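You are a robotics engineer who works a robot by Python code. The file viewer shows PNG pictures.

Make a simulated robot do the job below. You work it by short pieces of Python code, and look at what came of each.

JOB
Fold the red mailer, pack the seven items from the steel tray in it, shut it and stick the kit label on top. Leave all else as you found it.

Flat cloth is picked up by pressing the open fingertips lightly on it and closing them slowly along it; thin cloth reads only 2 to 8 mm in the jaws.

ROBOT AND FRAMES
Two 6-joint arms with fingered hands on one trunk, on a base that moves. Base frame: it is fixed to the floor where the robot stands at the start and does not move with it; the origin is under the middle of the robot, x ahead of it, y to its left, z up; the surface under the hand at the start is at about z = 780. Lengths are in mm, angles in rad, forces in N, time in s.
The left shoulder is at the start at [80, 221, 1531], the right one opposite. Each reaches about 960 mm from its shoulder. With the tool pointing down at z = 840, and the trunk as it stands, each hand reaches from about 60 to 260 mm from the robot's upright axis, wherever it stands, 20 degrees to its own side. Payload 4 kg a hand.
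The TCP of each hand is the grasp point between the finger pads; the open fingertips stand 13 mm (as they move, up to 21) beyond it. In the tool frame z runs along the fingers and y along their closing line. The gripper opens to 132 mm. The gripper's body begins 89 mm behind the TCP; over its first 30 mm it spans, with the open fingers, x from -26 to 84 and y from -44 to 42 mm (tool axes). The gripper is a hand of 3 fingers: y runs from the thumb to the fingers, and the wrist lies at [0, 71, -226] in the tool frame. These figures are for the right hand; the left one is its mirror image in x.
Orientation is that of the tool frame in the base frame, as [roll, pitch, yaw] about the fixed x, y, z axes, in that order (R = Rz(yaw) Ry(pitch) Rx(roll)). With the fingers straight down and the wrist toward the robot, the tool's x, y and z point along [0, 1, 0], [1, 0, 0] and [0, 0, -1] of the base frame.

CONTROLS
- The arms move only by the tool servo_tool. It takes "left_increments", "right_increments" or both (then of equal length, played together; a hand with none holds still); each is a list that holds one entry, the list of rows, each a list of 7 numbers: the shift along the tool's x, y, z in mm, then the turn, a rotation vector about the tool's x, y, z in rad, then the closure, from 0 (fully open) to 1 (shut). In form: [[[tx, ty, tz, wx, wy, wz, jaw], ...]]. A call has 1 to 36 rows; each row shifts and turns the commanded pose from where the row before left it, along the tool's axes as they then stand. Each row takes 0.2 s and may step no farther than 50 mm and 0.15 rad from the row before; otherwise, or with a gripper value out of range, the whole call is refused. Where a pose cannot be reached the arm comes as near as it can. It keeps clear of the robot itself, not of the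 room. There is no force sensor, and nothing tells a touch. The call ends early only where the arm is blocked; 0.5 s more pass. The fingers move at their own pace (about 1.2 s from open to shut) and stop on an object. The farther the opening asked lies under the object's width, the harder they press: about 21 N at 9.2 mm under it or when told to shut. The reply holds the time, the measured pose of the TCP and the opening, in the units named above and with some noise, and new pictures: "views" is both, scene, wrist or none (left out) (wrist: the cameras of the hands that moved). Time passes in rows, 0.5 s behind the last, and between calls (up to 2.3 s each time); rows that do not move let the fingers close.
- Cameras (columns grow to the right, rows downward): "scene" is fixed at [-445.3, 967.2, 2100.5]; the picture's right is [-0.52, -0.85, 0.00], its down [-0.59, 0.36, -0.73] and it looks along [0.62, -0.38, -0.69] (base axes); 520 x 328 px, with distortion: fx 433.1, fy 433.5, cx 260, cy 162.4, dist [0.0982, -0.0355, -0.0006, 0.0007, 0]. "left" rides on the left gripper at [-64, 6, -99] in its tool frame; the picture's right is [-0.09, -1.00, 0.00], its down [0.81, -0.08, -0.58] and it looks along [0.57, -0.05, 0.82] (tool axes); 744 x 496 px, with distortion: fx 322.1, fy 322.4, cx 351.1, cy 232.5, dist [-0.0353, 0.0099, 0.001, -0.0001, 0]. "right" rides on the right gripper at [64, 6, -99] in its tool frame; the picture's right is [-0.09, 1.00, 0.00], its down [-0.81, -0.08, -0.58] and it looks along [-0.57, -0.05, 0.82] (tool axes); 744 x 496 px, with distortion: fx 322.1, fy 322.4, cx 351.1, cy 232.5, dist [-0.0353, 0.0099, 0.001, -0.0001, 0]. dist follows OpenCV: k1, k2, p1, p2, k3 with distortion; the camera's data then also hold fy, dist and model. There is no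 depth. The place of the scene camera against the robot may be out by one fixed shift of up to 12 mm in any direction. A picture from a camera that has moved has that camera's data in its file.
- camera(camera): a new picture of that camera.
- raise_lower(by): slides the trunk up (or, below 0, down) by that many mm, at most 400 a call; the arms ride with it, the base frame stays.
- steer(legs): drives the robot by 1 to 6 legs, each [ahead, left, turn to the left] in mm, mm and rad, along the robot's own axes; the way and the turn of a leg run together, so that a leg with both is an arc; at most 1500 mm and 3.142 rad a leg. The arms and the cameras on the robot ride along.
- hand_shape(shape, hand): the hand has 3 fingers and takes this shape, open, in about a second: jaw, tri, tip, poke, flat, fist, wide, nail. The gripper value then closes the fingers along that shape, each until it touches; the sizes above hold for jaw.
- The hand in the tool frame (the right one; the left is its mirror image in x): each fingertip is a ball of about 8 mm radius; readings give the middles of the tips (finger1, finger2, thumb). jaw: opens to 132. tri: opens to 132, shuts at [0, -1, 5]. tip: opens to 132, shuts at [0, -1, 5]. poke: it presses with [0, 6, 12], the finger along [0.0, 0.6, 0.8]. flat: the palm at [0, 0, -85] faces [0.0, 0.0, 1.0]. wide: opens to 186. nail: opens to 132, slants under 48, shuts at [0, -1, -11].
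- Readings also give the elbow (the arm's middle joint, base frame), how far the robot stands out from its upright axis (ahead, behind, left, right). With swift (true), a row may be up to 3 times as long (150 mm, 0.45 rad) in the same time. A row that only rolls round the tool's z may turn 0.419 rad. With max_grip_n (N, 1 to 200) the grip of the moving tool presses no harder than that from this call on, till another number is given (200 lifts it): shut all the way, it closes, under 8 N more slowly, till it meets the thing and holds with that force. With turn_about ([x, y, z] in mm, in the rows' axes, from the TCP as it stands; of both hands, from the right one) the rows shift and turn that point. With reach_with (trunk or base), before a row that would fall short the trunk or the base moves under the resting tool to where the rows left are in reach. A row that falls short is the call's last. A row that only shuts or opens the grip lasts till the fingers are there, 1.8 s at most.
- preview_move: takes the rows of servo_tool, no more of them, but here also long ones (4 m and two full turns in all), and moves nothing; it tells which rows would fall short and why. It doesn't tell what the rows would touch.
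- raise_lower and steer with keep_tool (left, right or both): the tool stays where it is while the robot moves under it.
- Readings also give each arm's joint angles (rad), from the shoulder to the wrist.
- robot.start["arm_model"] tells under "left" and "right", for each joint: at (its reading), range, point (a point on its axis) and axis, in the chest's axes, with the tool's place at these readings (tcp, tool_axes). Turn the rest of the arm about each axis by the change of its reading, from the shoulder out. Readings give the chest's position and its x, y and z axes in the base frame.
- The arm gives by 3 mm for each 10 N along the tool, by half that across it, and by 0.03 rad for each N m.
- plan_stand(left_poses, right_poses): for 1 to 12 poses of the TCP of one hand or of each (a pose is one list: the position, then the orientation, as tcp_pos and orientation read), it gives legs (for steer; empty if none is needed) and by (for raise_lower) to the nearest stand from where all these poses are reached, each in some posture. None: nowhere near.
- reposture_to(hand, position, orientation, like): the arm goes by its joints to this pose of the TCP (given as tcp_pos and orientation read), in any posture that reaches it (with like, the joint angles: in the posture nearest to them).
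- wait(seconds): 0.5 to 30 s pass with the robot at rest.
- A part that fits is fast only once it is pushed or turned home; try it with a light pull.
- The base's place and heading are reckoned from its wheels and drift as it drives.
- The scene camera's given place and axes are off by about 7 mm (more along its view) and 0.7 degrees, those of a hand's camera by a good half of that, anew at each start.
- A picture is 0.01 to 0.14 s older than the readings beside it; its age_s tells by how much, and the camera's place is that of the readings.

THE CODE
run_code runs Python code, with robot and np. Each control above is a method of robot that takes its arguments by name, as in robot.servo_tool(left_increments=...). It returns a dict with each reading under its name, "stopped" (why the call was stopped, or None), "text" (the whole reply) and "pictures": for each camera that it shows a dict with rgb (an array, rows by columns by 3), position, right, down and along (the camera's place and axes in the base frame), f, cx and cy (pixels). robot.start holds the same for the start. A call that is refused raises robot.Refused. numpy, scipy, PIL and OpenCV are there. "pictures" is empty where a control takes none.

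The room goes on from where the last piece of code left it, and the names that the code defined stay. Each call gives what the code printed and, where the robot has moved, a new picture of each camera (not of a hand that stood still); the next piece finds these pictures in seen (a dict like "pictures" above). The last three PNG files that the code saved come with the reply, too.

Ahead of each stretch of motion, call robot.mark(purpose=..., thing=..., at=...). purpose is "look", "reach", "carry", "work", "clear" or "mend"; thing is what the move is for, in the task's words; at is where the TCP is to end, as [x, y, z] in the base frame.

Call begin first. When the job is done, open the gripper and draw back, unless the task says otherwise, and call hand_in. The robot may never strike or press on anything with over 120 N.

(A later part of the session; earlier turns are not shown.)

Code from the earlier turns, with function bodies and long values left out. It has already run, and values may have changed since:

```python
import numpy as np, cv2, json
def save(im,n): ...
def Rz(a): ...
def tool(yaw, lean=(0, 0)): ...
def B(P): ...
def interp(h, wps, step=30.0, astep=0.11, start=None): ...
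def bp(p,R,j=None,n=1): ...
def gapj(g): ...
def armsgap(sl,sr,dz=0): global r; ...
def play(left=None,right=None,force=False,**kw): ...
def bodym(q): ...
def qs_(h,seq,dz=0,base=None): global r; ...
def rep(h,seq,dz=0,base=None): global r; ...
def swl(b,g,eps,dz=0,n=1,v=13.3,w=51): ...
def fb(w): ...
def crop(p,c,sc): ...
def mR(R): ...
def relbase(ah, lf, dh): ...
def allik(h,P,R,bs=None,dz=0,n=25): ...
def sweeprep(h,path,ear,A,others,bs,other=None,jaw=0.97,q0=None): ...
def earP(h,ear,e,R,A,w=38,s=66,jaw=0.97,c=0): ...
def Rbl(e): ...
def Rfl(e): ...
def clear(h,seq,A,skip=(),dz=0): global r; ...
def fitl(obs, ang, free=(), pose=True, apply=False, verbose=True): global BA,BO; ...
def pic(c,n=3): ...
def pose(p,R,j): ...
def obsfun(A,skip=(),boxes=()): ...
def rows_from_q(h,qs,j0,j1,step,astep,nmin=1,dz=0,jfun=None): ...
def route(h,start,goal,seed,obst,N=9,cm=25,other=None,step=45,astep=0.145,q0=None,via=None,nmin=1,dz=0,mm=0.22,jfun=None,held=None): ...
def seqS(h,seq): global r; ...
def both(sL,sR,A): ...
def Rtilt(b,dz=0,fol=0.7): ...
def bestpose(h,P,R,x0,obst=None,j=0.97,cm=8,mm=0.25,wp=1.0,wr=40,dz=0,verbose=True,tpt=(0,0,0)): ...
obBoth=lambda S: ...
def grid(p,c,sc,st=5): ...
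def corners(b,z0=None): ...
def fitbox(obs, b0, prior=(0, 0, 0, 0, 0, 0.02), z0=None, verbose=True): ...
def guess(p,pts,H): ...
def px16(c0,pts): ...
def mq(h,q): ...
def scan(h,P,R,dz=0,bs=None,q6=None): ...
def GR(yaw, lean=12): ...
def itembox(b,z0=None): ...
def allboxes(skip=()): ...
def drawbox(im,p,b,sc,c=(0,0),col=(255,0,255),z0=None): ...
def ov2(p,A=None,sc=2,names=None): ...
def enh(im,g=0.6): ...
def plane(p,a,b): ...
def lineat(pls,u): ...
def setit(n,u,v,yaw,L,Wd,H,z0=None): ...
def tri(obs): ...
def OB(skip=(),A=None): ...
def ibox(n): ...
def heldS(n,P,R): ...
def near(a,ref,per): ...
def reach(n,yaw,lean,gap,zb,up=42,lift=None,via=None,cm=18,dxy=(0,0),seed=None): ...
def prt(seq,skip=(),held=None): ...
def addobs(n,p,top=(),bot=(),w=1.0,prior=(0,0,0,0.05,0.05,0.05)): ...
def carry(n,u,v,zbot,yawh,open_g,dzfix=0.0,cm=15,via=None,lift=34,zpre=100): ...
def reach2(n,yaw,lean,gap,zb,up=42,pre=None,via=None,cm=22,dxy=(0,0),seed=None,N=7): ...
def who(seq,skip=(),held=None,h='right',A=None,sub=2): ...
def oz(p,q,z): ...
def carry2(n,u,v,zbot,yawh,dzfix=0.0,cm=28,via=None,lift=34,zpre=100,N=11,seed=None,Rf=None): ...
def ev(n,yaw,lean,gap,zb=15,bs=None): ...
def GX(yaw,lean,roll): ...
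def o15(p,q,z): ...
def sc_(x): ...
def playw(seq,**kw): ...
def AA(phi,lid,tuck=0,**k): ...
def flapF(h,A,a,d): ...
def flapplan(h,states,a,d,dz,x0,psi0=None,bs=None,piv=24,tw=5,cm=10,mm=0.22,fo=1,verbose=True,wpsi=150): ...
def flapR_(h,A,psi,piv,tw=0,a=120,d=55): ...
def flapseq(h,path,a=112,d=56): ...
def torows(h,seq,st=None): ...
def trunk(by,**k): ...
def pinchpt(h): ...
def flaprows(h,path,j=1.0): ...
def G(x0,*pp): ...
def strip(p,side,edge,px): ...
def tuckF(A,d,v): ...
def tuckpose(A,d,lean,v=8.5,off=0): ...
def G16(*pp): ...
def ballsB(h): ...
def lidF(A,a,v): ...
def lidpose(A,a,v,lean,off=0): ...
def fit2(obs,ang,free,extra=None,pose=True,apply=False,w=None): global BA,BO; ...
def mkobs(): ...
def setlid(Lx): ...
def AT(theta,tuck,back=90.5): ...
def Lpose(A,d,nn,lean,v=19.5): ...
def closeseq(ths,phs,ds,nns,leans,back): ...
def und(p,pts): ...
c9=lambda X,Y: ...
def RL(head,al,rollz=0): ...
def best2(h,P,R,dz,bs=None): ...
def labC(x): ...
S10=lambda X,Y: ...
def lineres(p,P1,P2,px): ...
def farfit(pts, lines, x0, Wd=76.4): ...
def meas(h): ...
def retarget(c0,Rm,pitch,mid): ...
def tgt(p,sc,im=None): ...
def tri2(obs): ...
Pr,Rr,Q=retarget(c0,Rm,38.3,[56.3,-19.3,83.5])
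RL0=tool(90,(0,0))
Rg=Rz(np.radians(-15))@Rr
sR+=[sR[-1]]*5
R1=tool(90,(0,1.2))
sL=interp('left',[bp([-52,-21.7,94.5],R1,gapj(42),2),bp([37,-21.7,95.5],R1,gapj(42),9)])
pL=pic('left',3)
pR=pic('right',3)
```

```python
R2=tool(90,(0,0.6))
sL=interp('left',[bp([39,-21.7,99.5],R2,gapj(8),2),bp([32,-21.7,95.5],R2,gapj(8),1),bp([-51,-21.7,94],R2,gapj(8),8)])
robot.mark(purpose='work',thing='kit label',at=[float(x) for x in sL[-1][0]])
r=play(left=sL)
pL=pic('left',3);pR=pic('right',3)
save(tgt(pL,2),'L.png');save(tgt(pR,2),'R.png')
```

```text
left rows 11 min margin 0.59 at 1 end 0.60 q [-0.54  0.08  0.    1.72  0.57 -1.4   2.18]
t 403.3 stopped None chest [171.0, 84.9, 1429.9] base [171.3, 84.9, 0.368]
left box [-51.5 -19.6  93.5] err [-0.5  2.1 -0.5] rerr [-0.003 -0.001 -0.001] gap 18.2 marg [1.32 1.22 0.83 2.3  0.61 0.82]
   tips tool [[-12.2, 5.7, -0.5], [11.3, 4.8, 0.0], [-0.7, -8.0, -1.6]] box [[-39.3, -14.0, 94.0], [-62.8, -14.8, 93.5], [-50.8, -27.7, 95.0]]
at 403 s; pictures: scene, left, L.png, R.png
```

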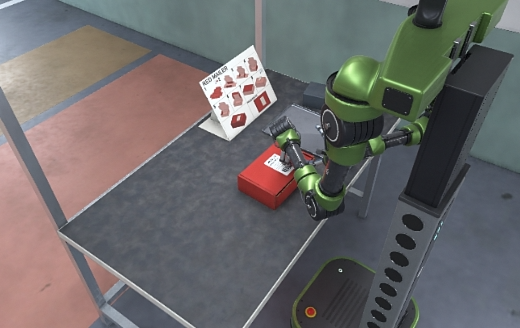

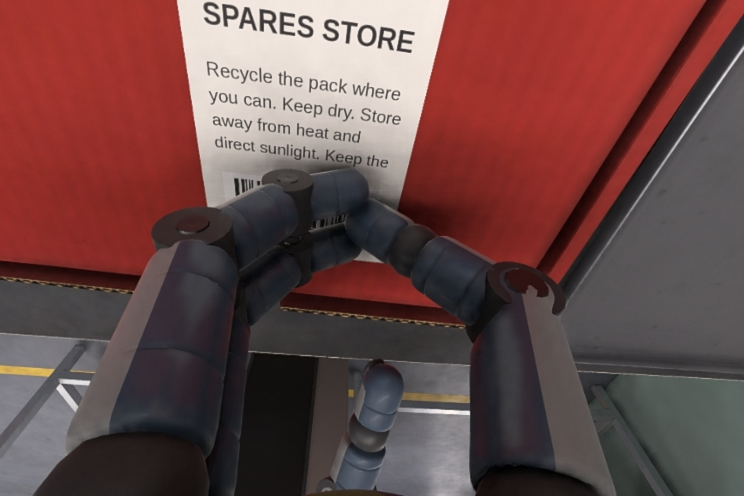

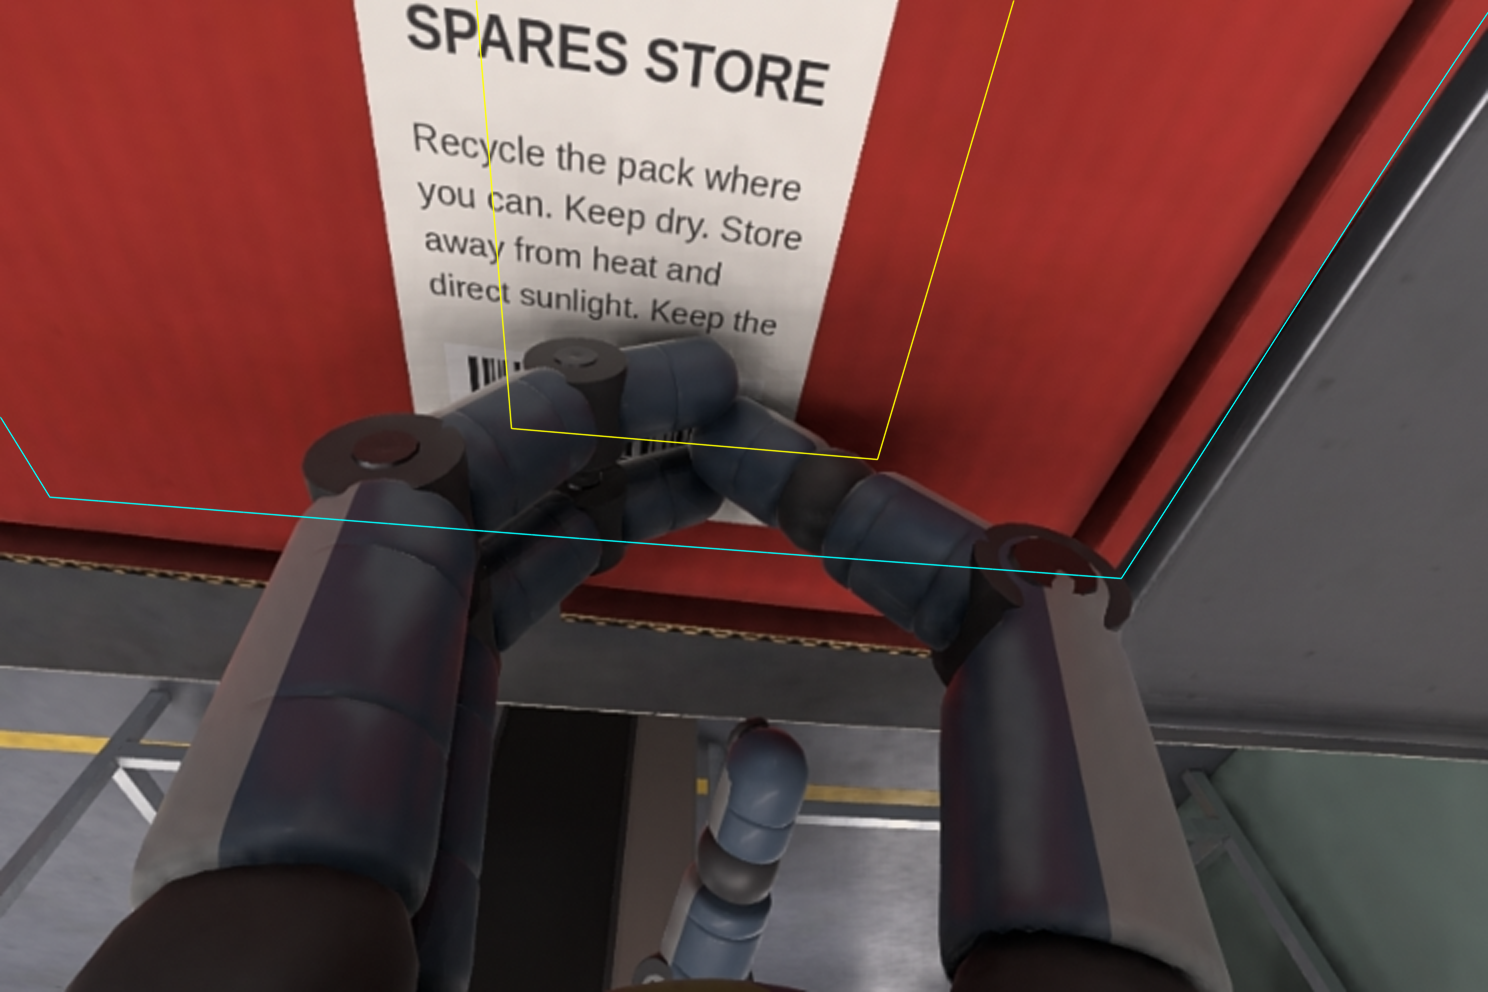

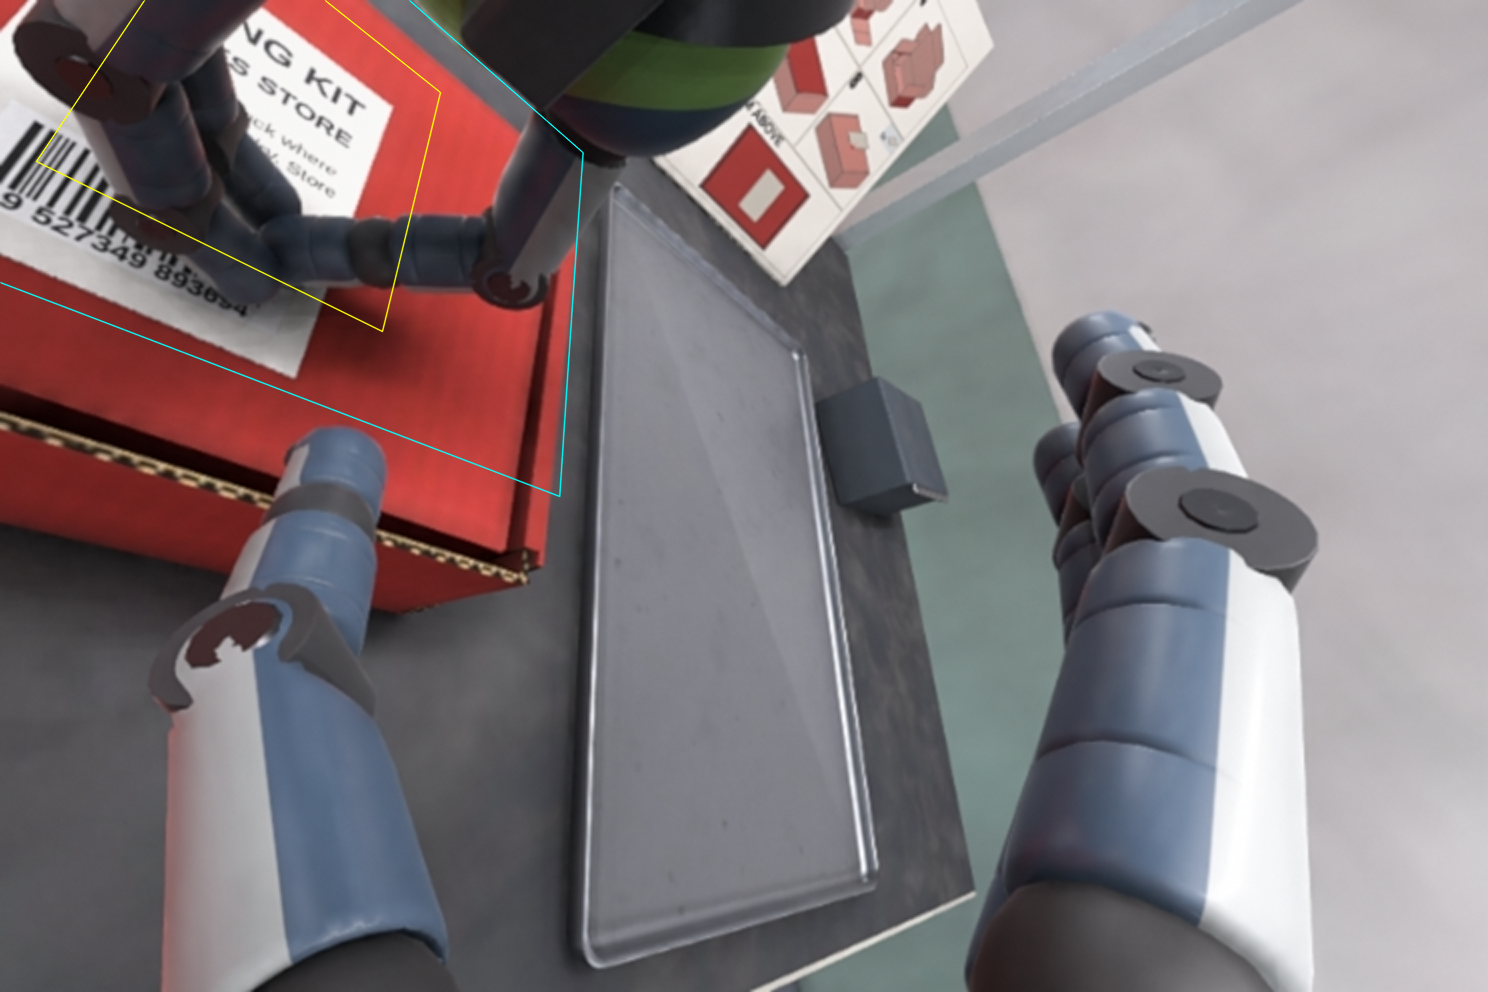

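```python
sL=interp('left',[bp([-51,-21,106],R2,gapj(8),2),bp([-46,-18,128],RL0,gapj(40),1),bp([20,20,235],tool(90,(0,-6)),0,5)])
who(sL,h='left')
for g,yaw in [((-125,-90,260),-15),((-125,-90,260),-25),((-115,-110,260),-25),((-130,-70,250),-25)]:
    sR=interp('right',[bp(g,Rz(np.radians(yaw))@Rr,1-186/132,6)]);who(sR,h='right');print(armsgap(sL,sR).round())
```

```text
left 8 rows; margin 0.28 (row 7, joint 4) body 1.18 (row 0) low 85
(-51,-21,100|1 lid-th00) (-51,-21,106|4 lid-th00) (-46,-18,128|15 lid-th00) (-33,-10,149|34 lid-f100) (-20,-3,171|54 lid-f100) (-6,5,192|75 lid-f100) (7,12,214|96 lid-f100) (20,20,235|119 lid-f100)
right 6 rows; margin 0.11 (row 5, joint 2) body 0.48 (row 4) low 119
(-122,-82,193|39 front-th00) (-123,-83,207|45 front-th00) (-124,-85,220|55 front-th00) (-124,-87,233|66 front-th00) (-125,-88,247|77 front-th00) (-125,-90,260|88 front-th00)
[ 49.  51.  59.  72.  84.  96. 109. 120.]
right 6 rows; margin 0.17 (row 5, joint 2) body 0.51 (row 0) low 119
(-122,-82,193|39 front-th00) (-123,-83,207|44 front-th00) (-124,-85,220|54 front-th00) (-124,-87,233|64 front-th00) (-125,-88,247|75 front-th00) (-125,-90,260|85 front-th00)
[ 48.  46.  51.  63.  72.  81.  96. 106.]
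right 6 rows; margin 0.15 (row 5, joint 2) body 0.50 (row 0) low 119
(-121,-85,193|38 front-th00) (-120,-90,207|43 front-th00) (-118,-95,220|53 front-th00) (-117,-100,233|63 front-th00) (-116,-105,247|73 front-th00) (-115,-110,260|83 front-th00)
[ 45.  45.  50.  63.  77.  91. 108. 124.]
right 6 rows; margin 0.23 (row 5, joint 2) body 0.52 (row 0) low 117
(-123,-78,192|38 front-th00) (-125,-77,203|42 front-th00) (-126,-75,215|51 front-th00) (-127,-73,227|60 front-th00) (-129,-72,238|69 front-th00) (-130,-70,250|78 front-th00)
[50. 43. 48. 54. 61. 69. 81. 92.]
at 403 s; pictures: none, as the robot has not moved
```

```python
sL=interp('left',[bp([-51,-21,106],R2,gapj(8),2),bp([-46,-18,128],RL0,gapj(40),1),bp([25,15,230],tool(90,(0,-6)),0,5)])
sR=interp('right',[bp((-130,-70,245),Rz(np.radians(-25))@Rr,1-186/132,7)])
print(armsgap(sL,sR).round())
robot.mark(purpose='clear',thing='red mailer',at=[float(x) for x in sL[-1][0]])
r=play(left=sL,right=sR)
pL=pic('left',3);pR=pic('right',3);pS=pic('scene',3)
save(crop(pL,(0,0,744,496),2),'L.png');save(crop(pR,(0,0,744,496),2),'R.png');save(crop(pS,(170,30,400,230),6),'S.png')
```

```text
[49. 46. 52. 59. 67. 76. 80. 91.]
left rows 8 min margin 0.30 at 7 end 0.30 q [-0.33  0.27  0.    1.85  0.74 -1.71  2.22]
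right rows 7 min margin 0.24 at 6 end 0.24 q [-1.14 -0.47  0.    2.33 -0.7  -1.52  1.91]
t 405.7 stopped None chest [172.0, 85.4, 1429.4] base [171.3, 84.8, 0.368]
left box [ 24.8  15.1 230. ] err [-0.2  0.1  0. ] rerr [-0.004  0.     0.   ] gap 124.6 marg [1.54 1.41 0.69 2.12 0.3  0.77]
   tips tool [[-12.5, 66.9, 6.0], [12.3, 68.6, 6.6], [0.2, -70.2, 5.0]] box [[37.3, 80.9, 216.8], [12.5, 82.6, 216.0], [24.7, -55.2, 232.6]]
right box [-129.9  -71.5  247.8] err [ 0.1 -1.5  2.8] rerr [-0.003  0.005  0.009] gap 185.9 marg [0.71 0.66 0.21 2.17 0.47 1.09]
   tips tool [[11.6, 102.1, -13.5], [-12.2, 102.1, -10.9], [-0.4, -103.4, -15.8]] box [[-144.9, -112.9, 341.7], [-156.6, -129.6, 329.1], [-132.0, -6.6, 165.8]]
at 406 s; pictures: scene, right, left, L.png, R.png, S.png
```

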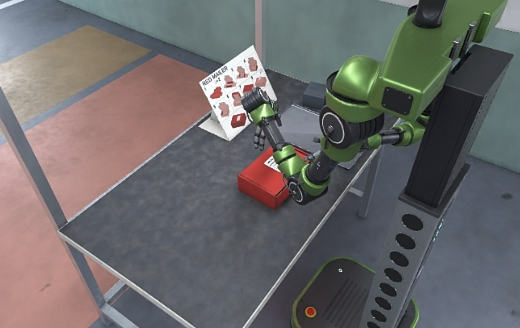

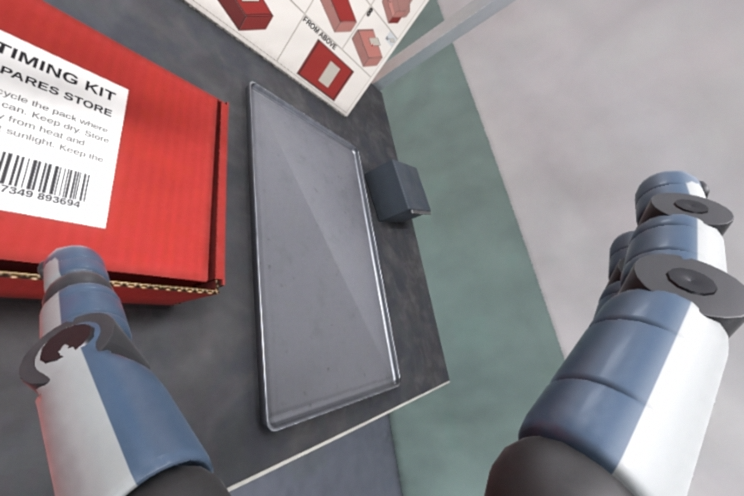

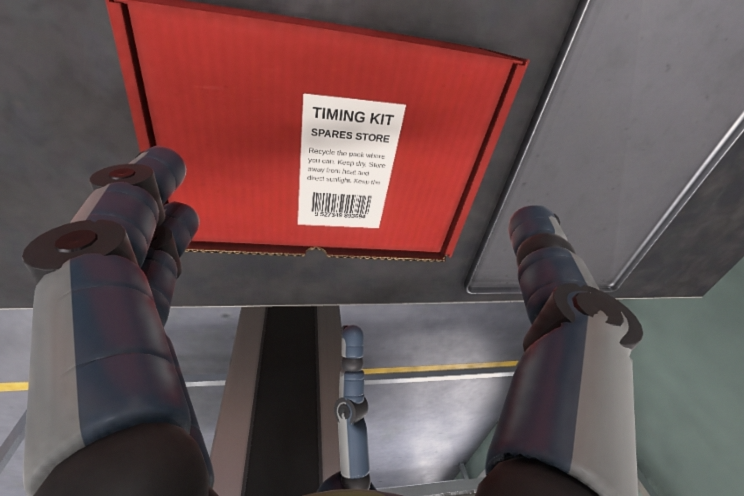

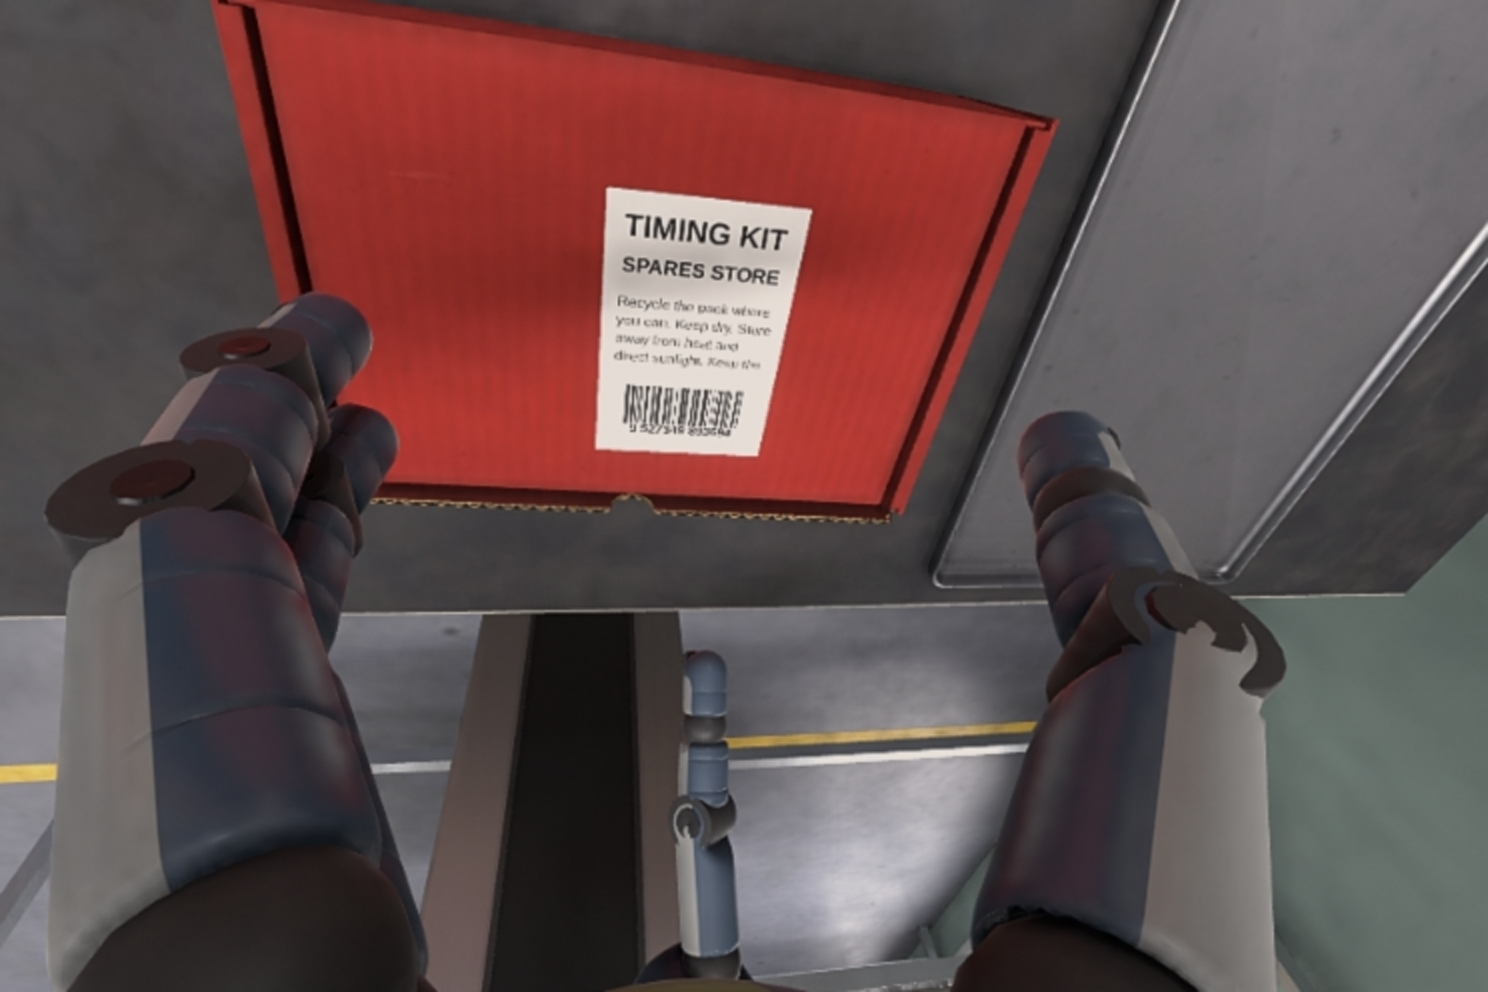

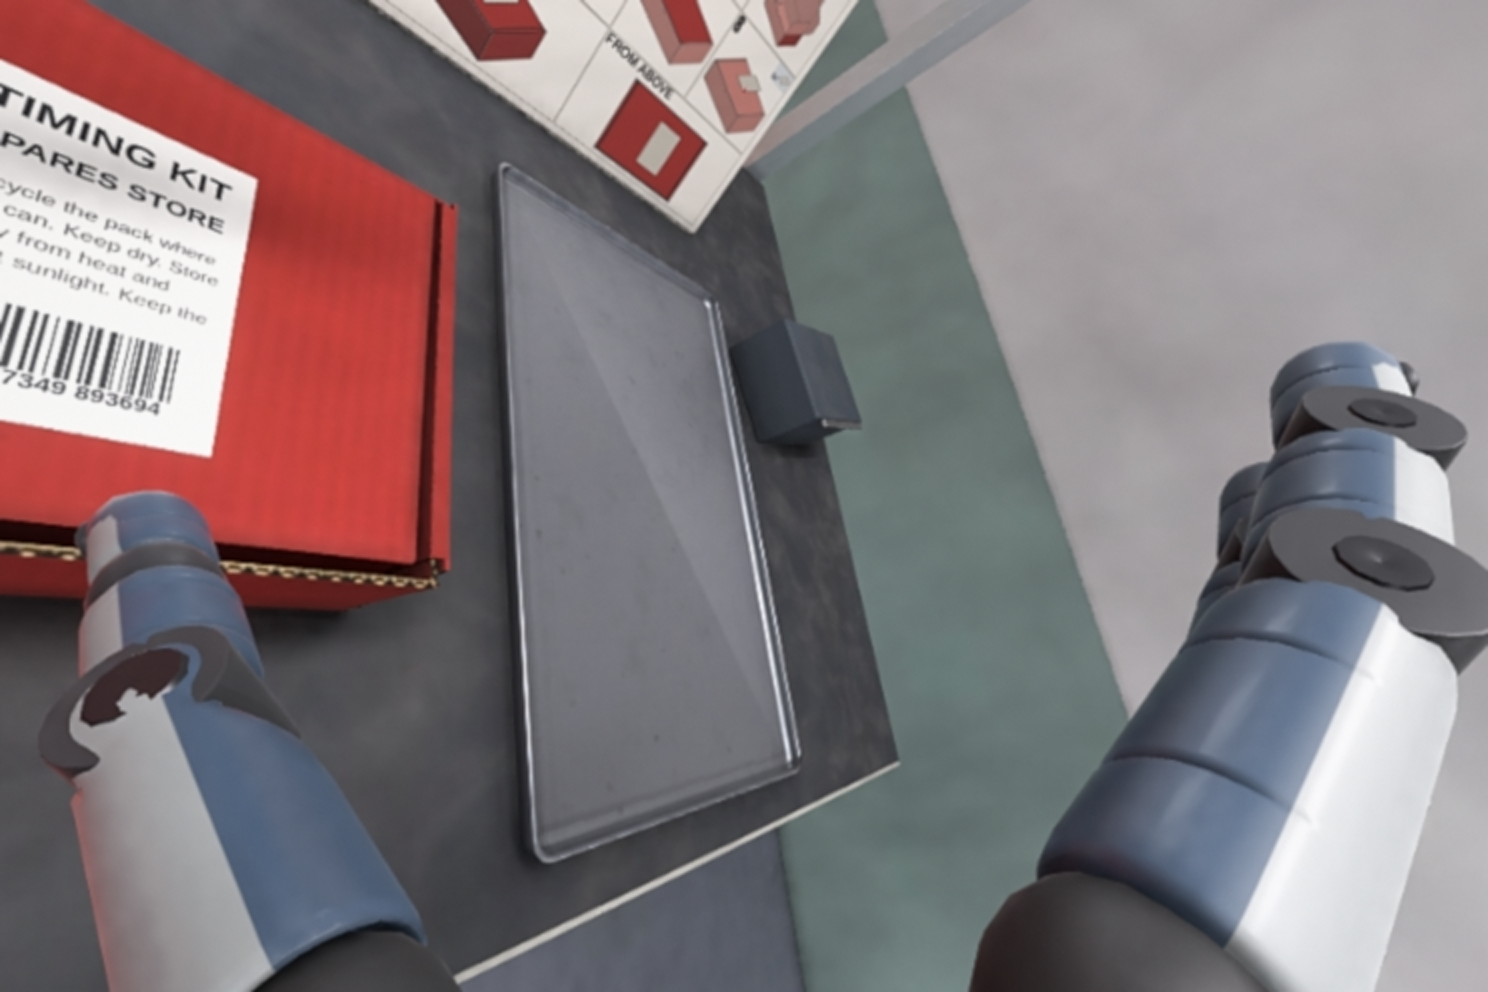

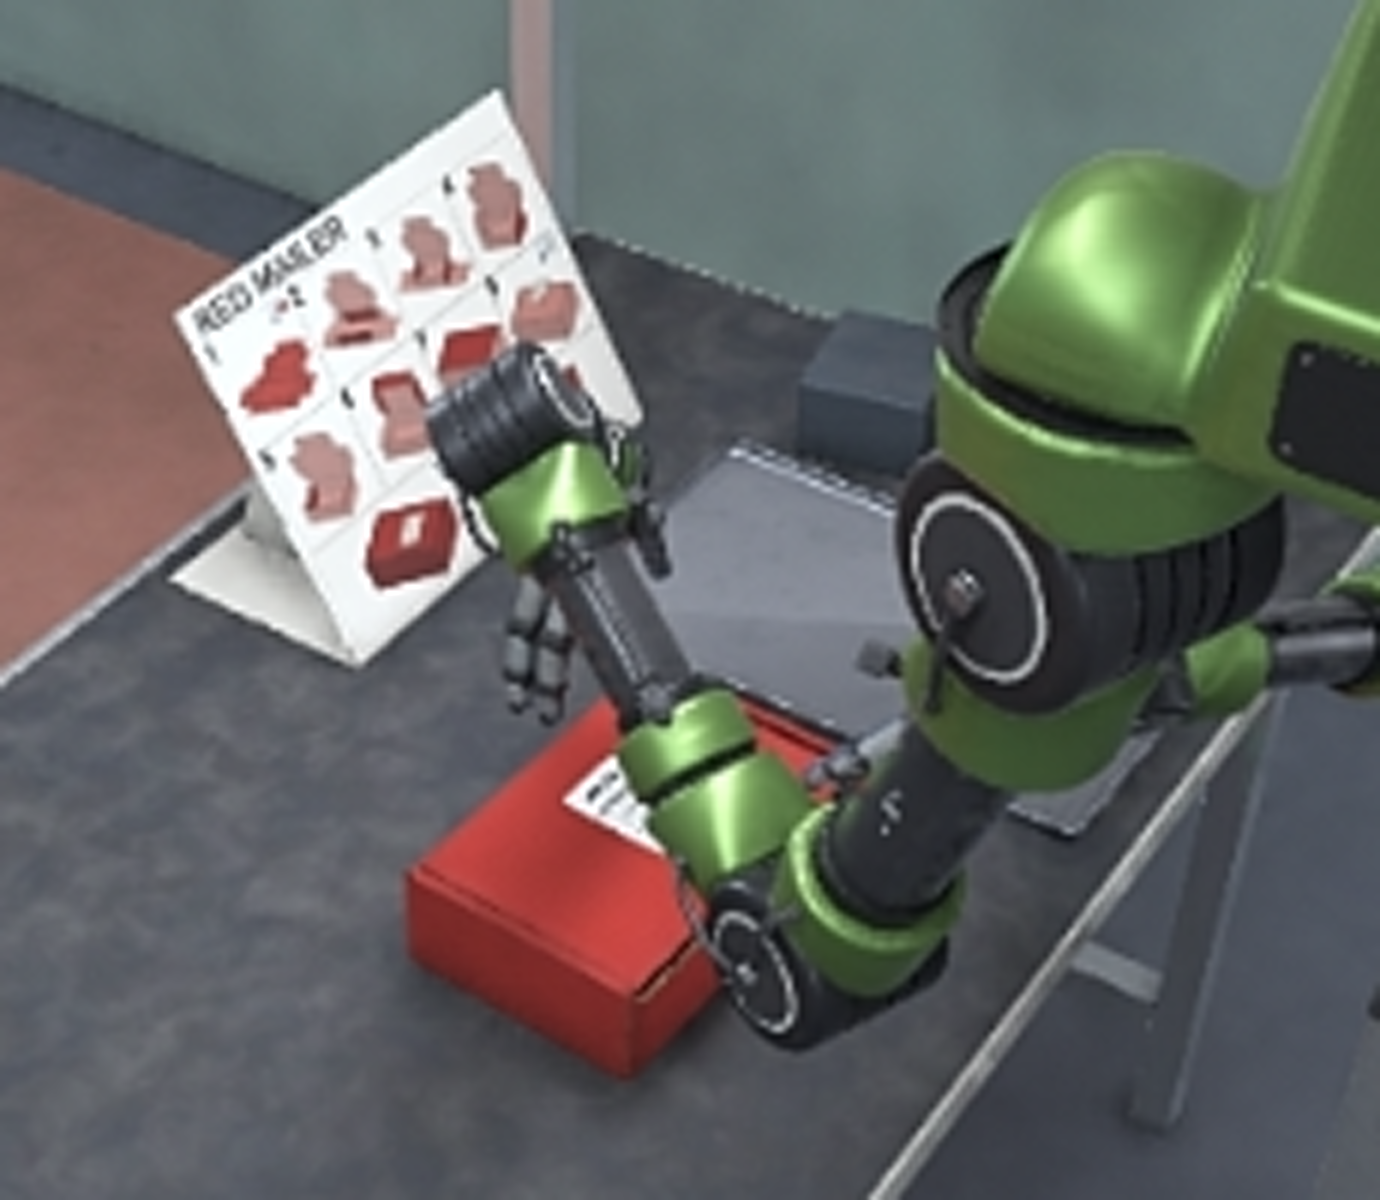

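```python
for n,a,b in [('label far-right',(812,209),(258,180)),('label near-right',(758,456),(212,457)),('lid near-right',(881,501),(414,564)),('wall far-right',(1058,120),(456,205)),('wall near-right',(904,512),(449,571)),('front wall top right',(890,520),(437,583))]:
    print(n,tri2([(pL,a),(pR,b)]))
print([oz(pL,q,82.5) for q in[(607,187),(812,209),(758,456),(595,448),(881,501),(1028,125),(254,8)]])
s0=robot.start['pictures']['scene']['rgb'];s1=pS['rgb']
c=(170,30,400,230)
save(np.hstack([cv2.resize(s[c[1]:c[3],c[0]:c[2]],None,fx=4,fy=4,interpolation=cv2.INTER_CUBIC) for s in(s0,s1)]),'S.png')
save(crop(pR,(130,70,260,330),5),'R.png')
save(crop(pL,(380,30,560,280),5),'L.png')
```

```text
label far-right (array([ 35.2, -43.3,  80. ]), array([ 1.5,  0.2, -1.3, -0.1]))
label near-right (array([-80.6, -39.9,  78.4]), array([ 1.8,  0.3, -1. , -0.1]))
lid near-right (array([-110.5, -111. ,   74.8]), array([ 0.7,  0.2, -0.5,  0. ]))
wall far-right (array([  74.2, -129.5,   80.9]), array([ 0.4,  0.1, -0.6,  0. ]))
wall near-right (array([-113.8, -122.9,   79.9]), array([ 0.6,  0.2, -0.5,  0. ]))
front wall top right (array([-119. , -116.9,   80.6]), array([ 1.2,  0.4, -0.9,  0. ]))
[array([38.1, 35.4, 82.5]), array([ 35.8, -41.4,  82.5]), array([-77.5, -37. ,  82.5]), array([-74.7,  39.5,  82.5]), array([-104.1, -105.8,   82.5]), array([  71.6, -116.9,   82.5]), array([ 82.7, 141.8,  82.5])]
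at 406 s; pictures: S.png, R.png, L.png
```

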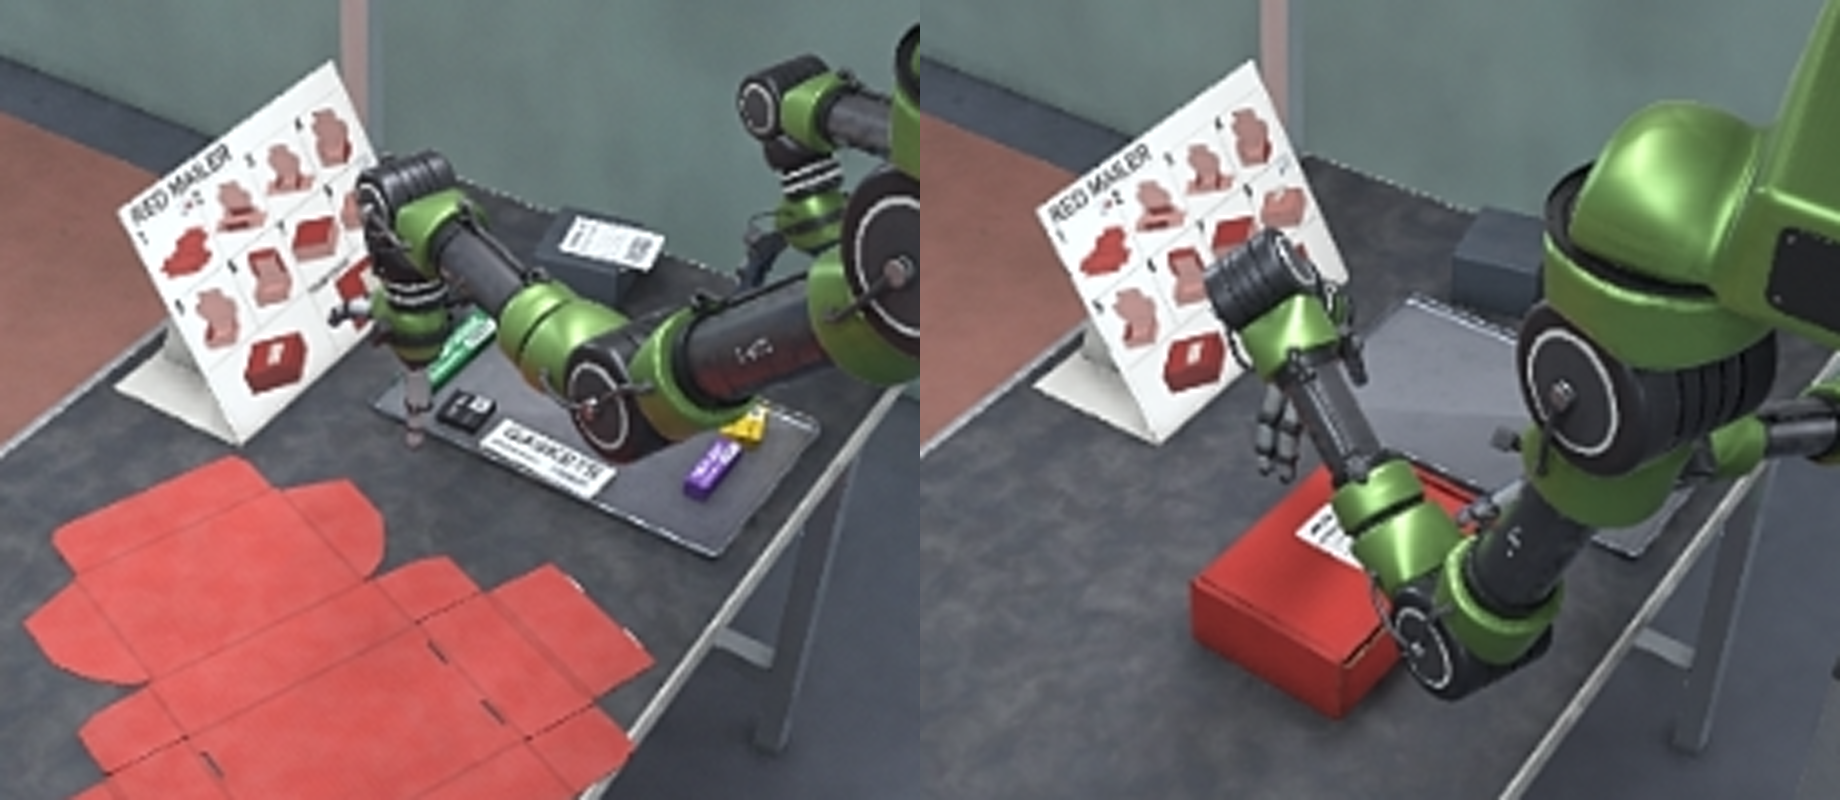

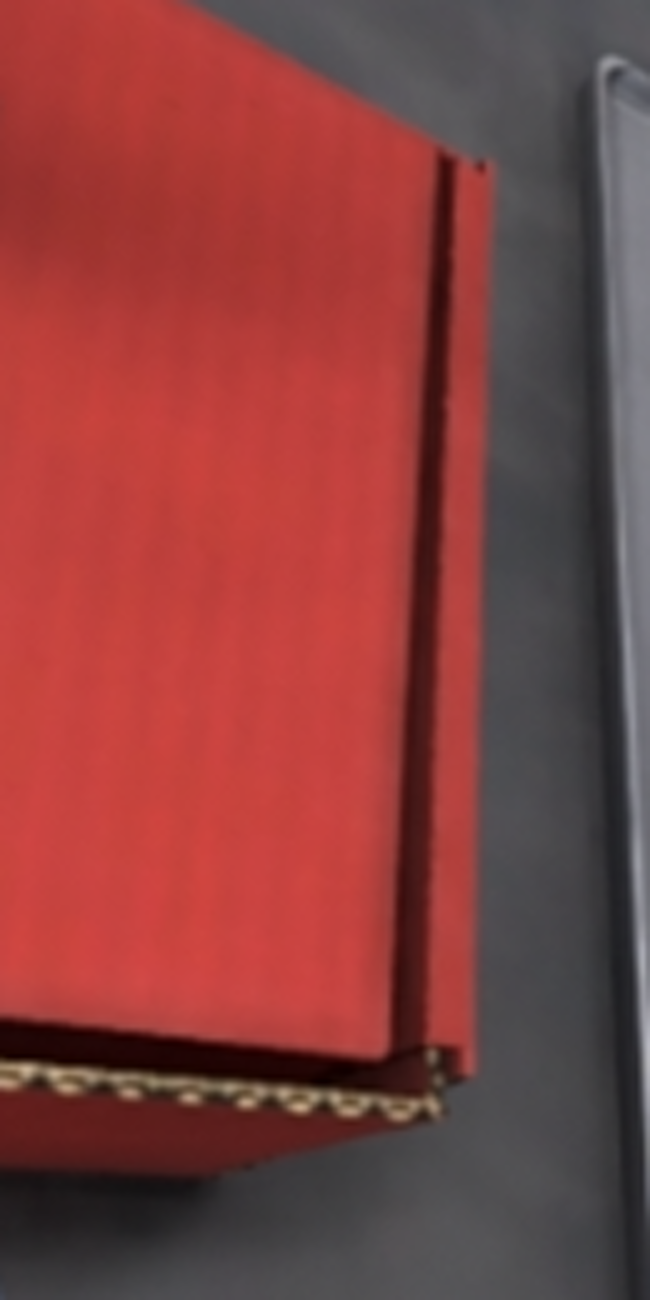

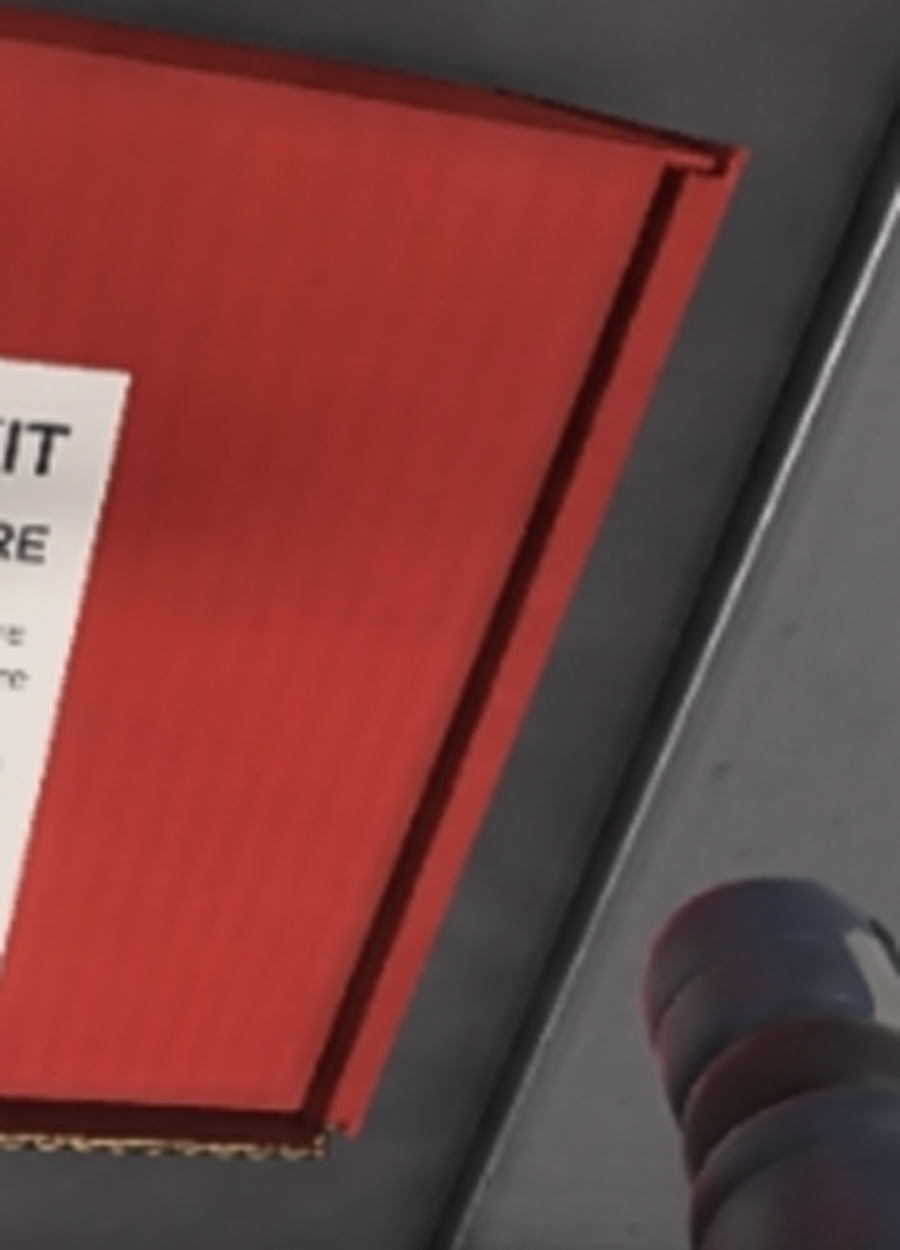

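Request:
hand_in()

```text
Handed in.
```

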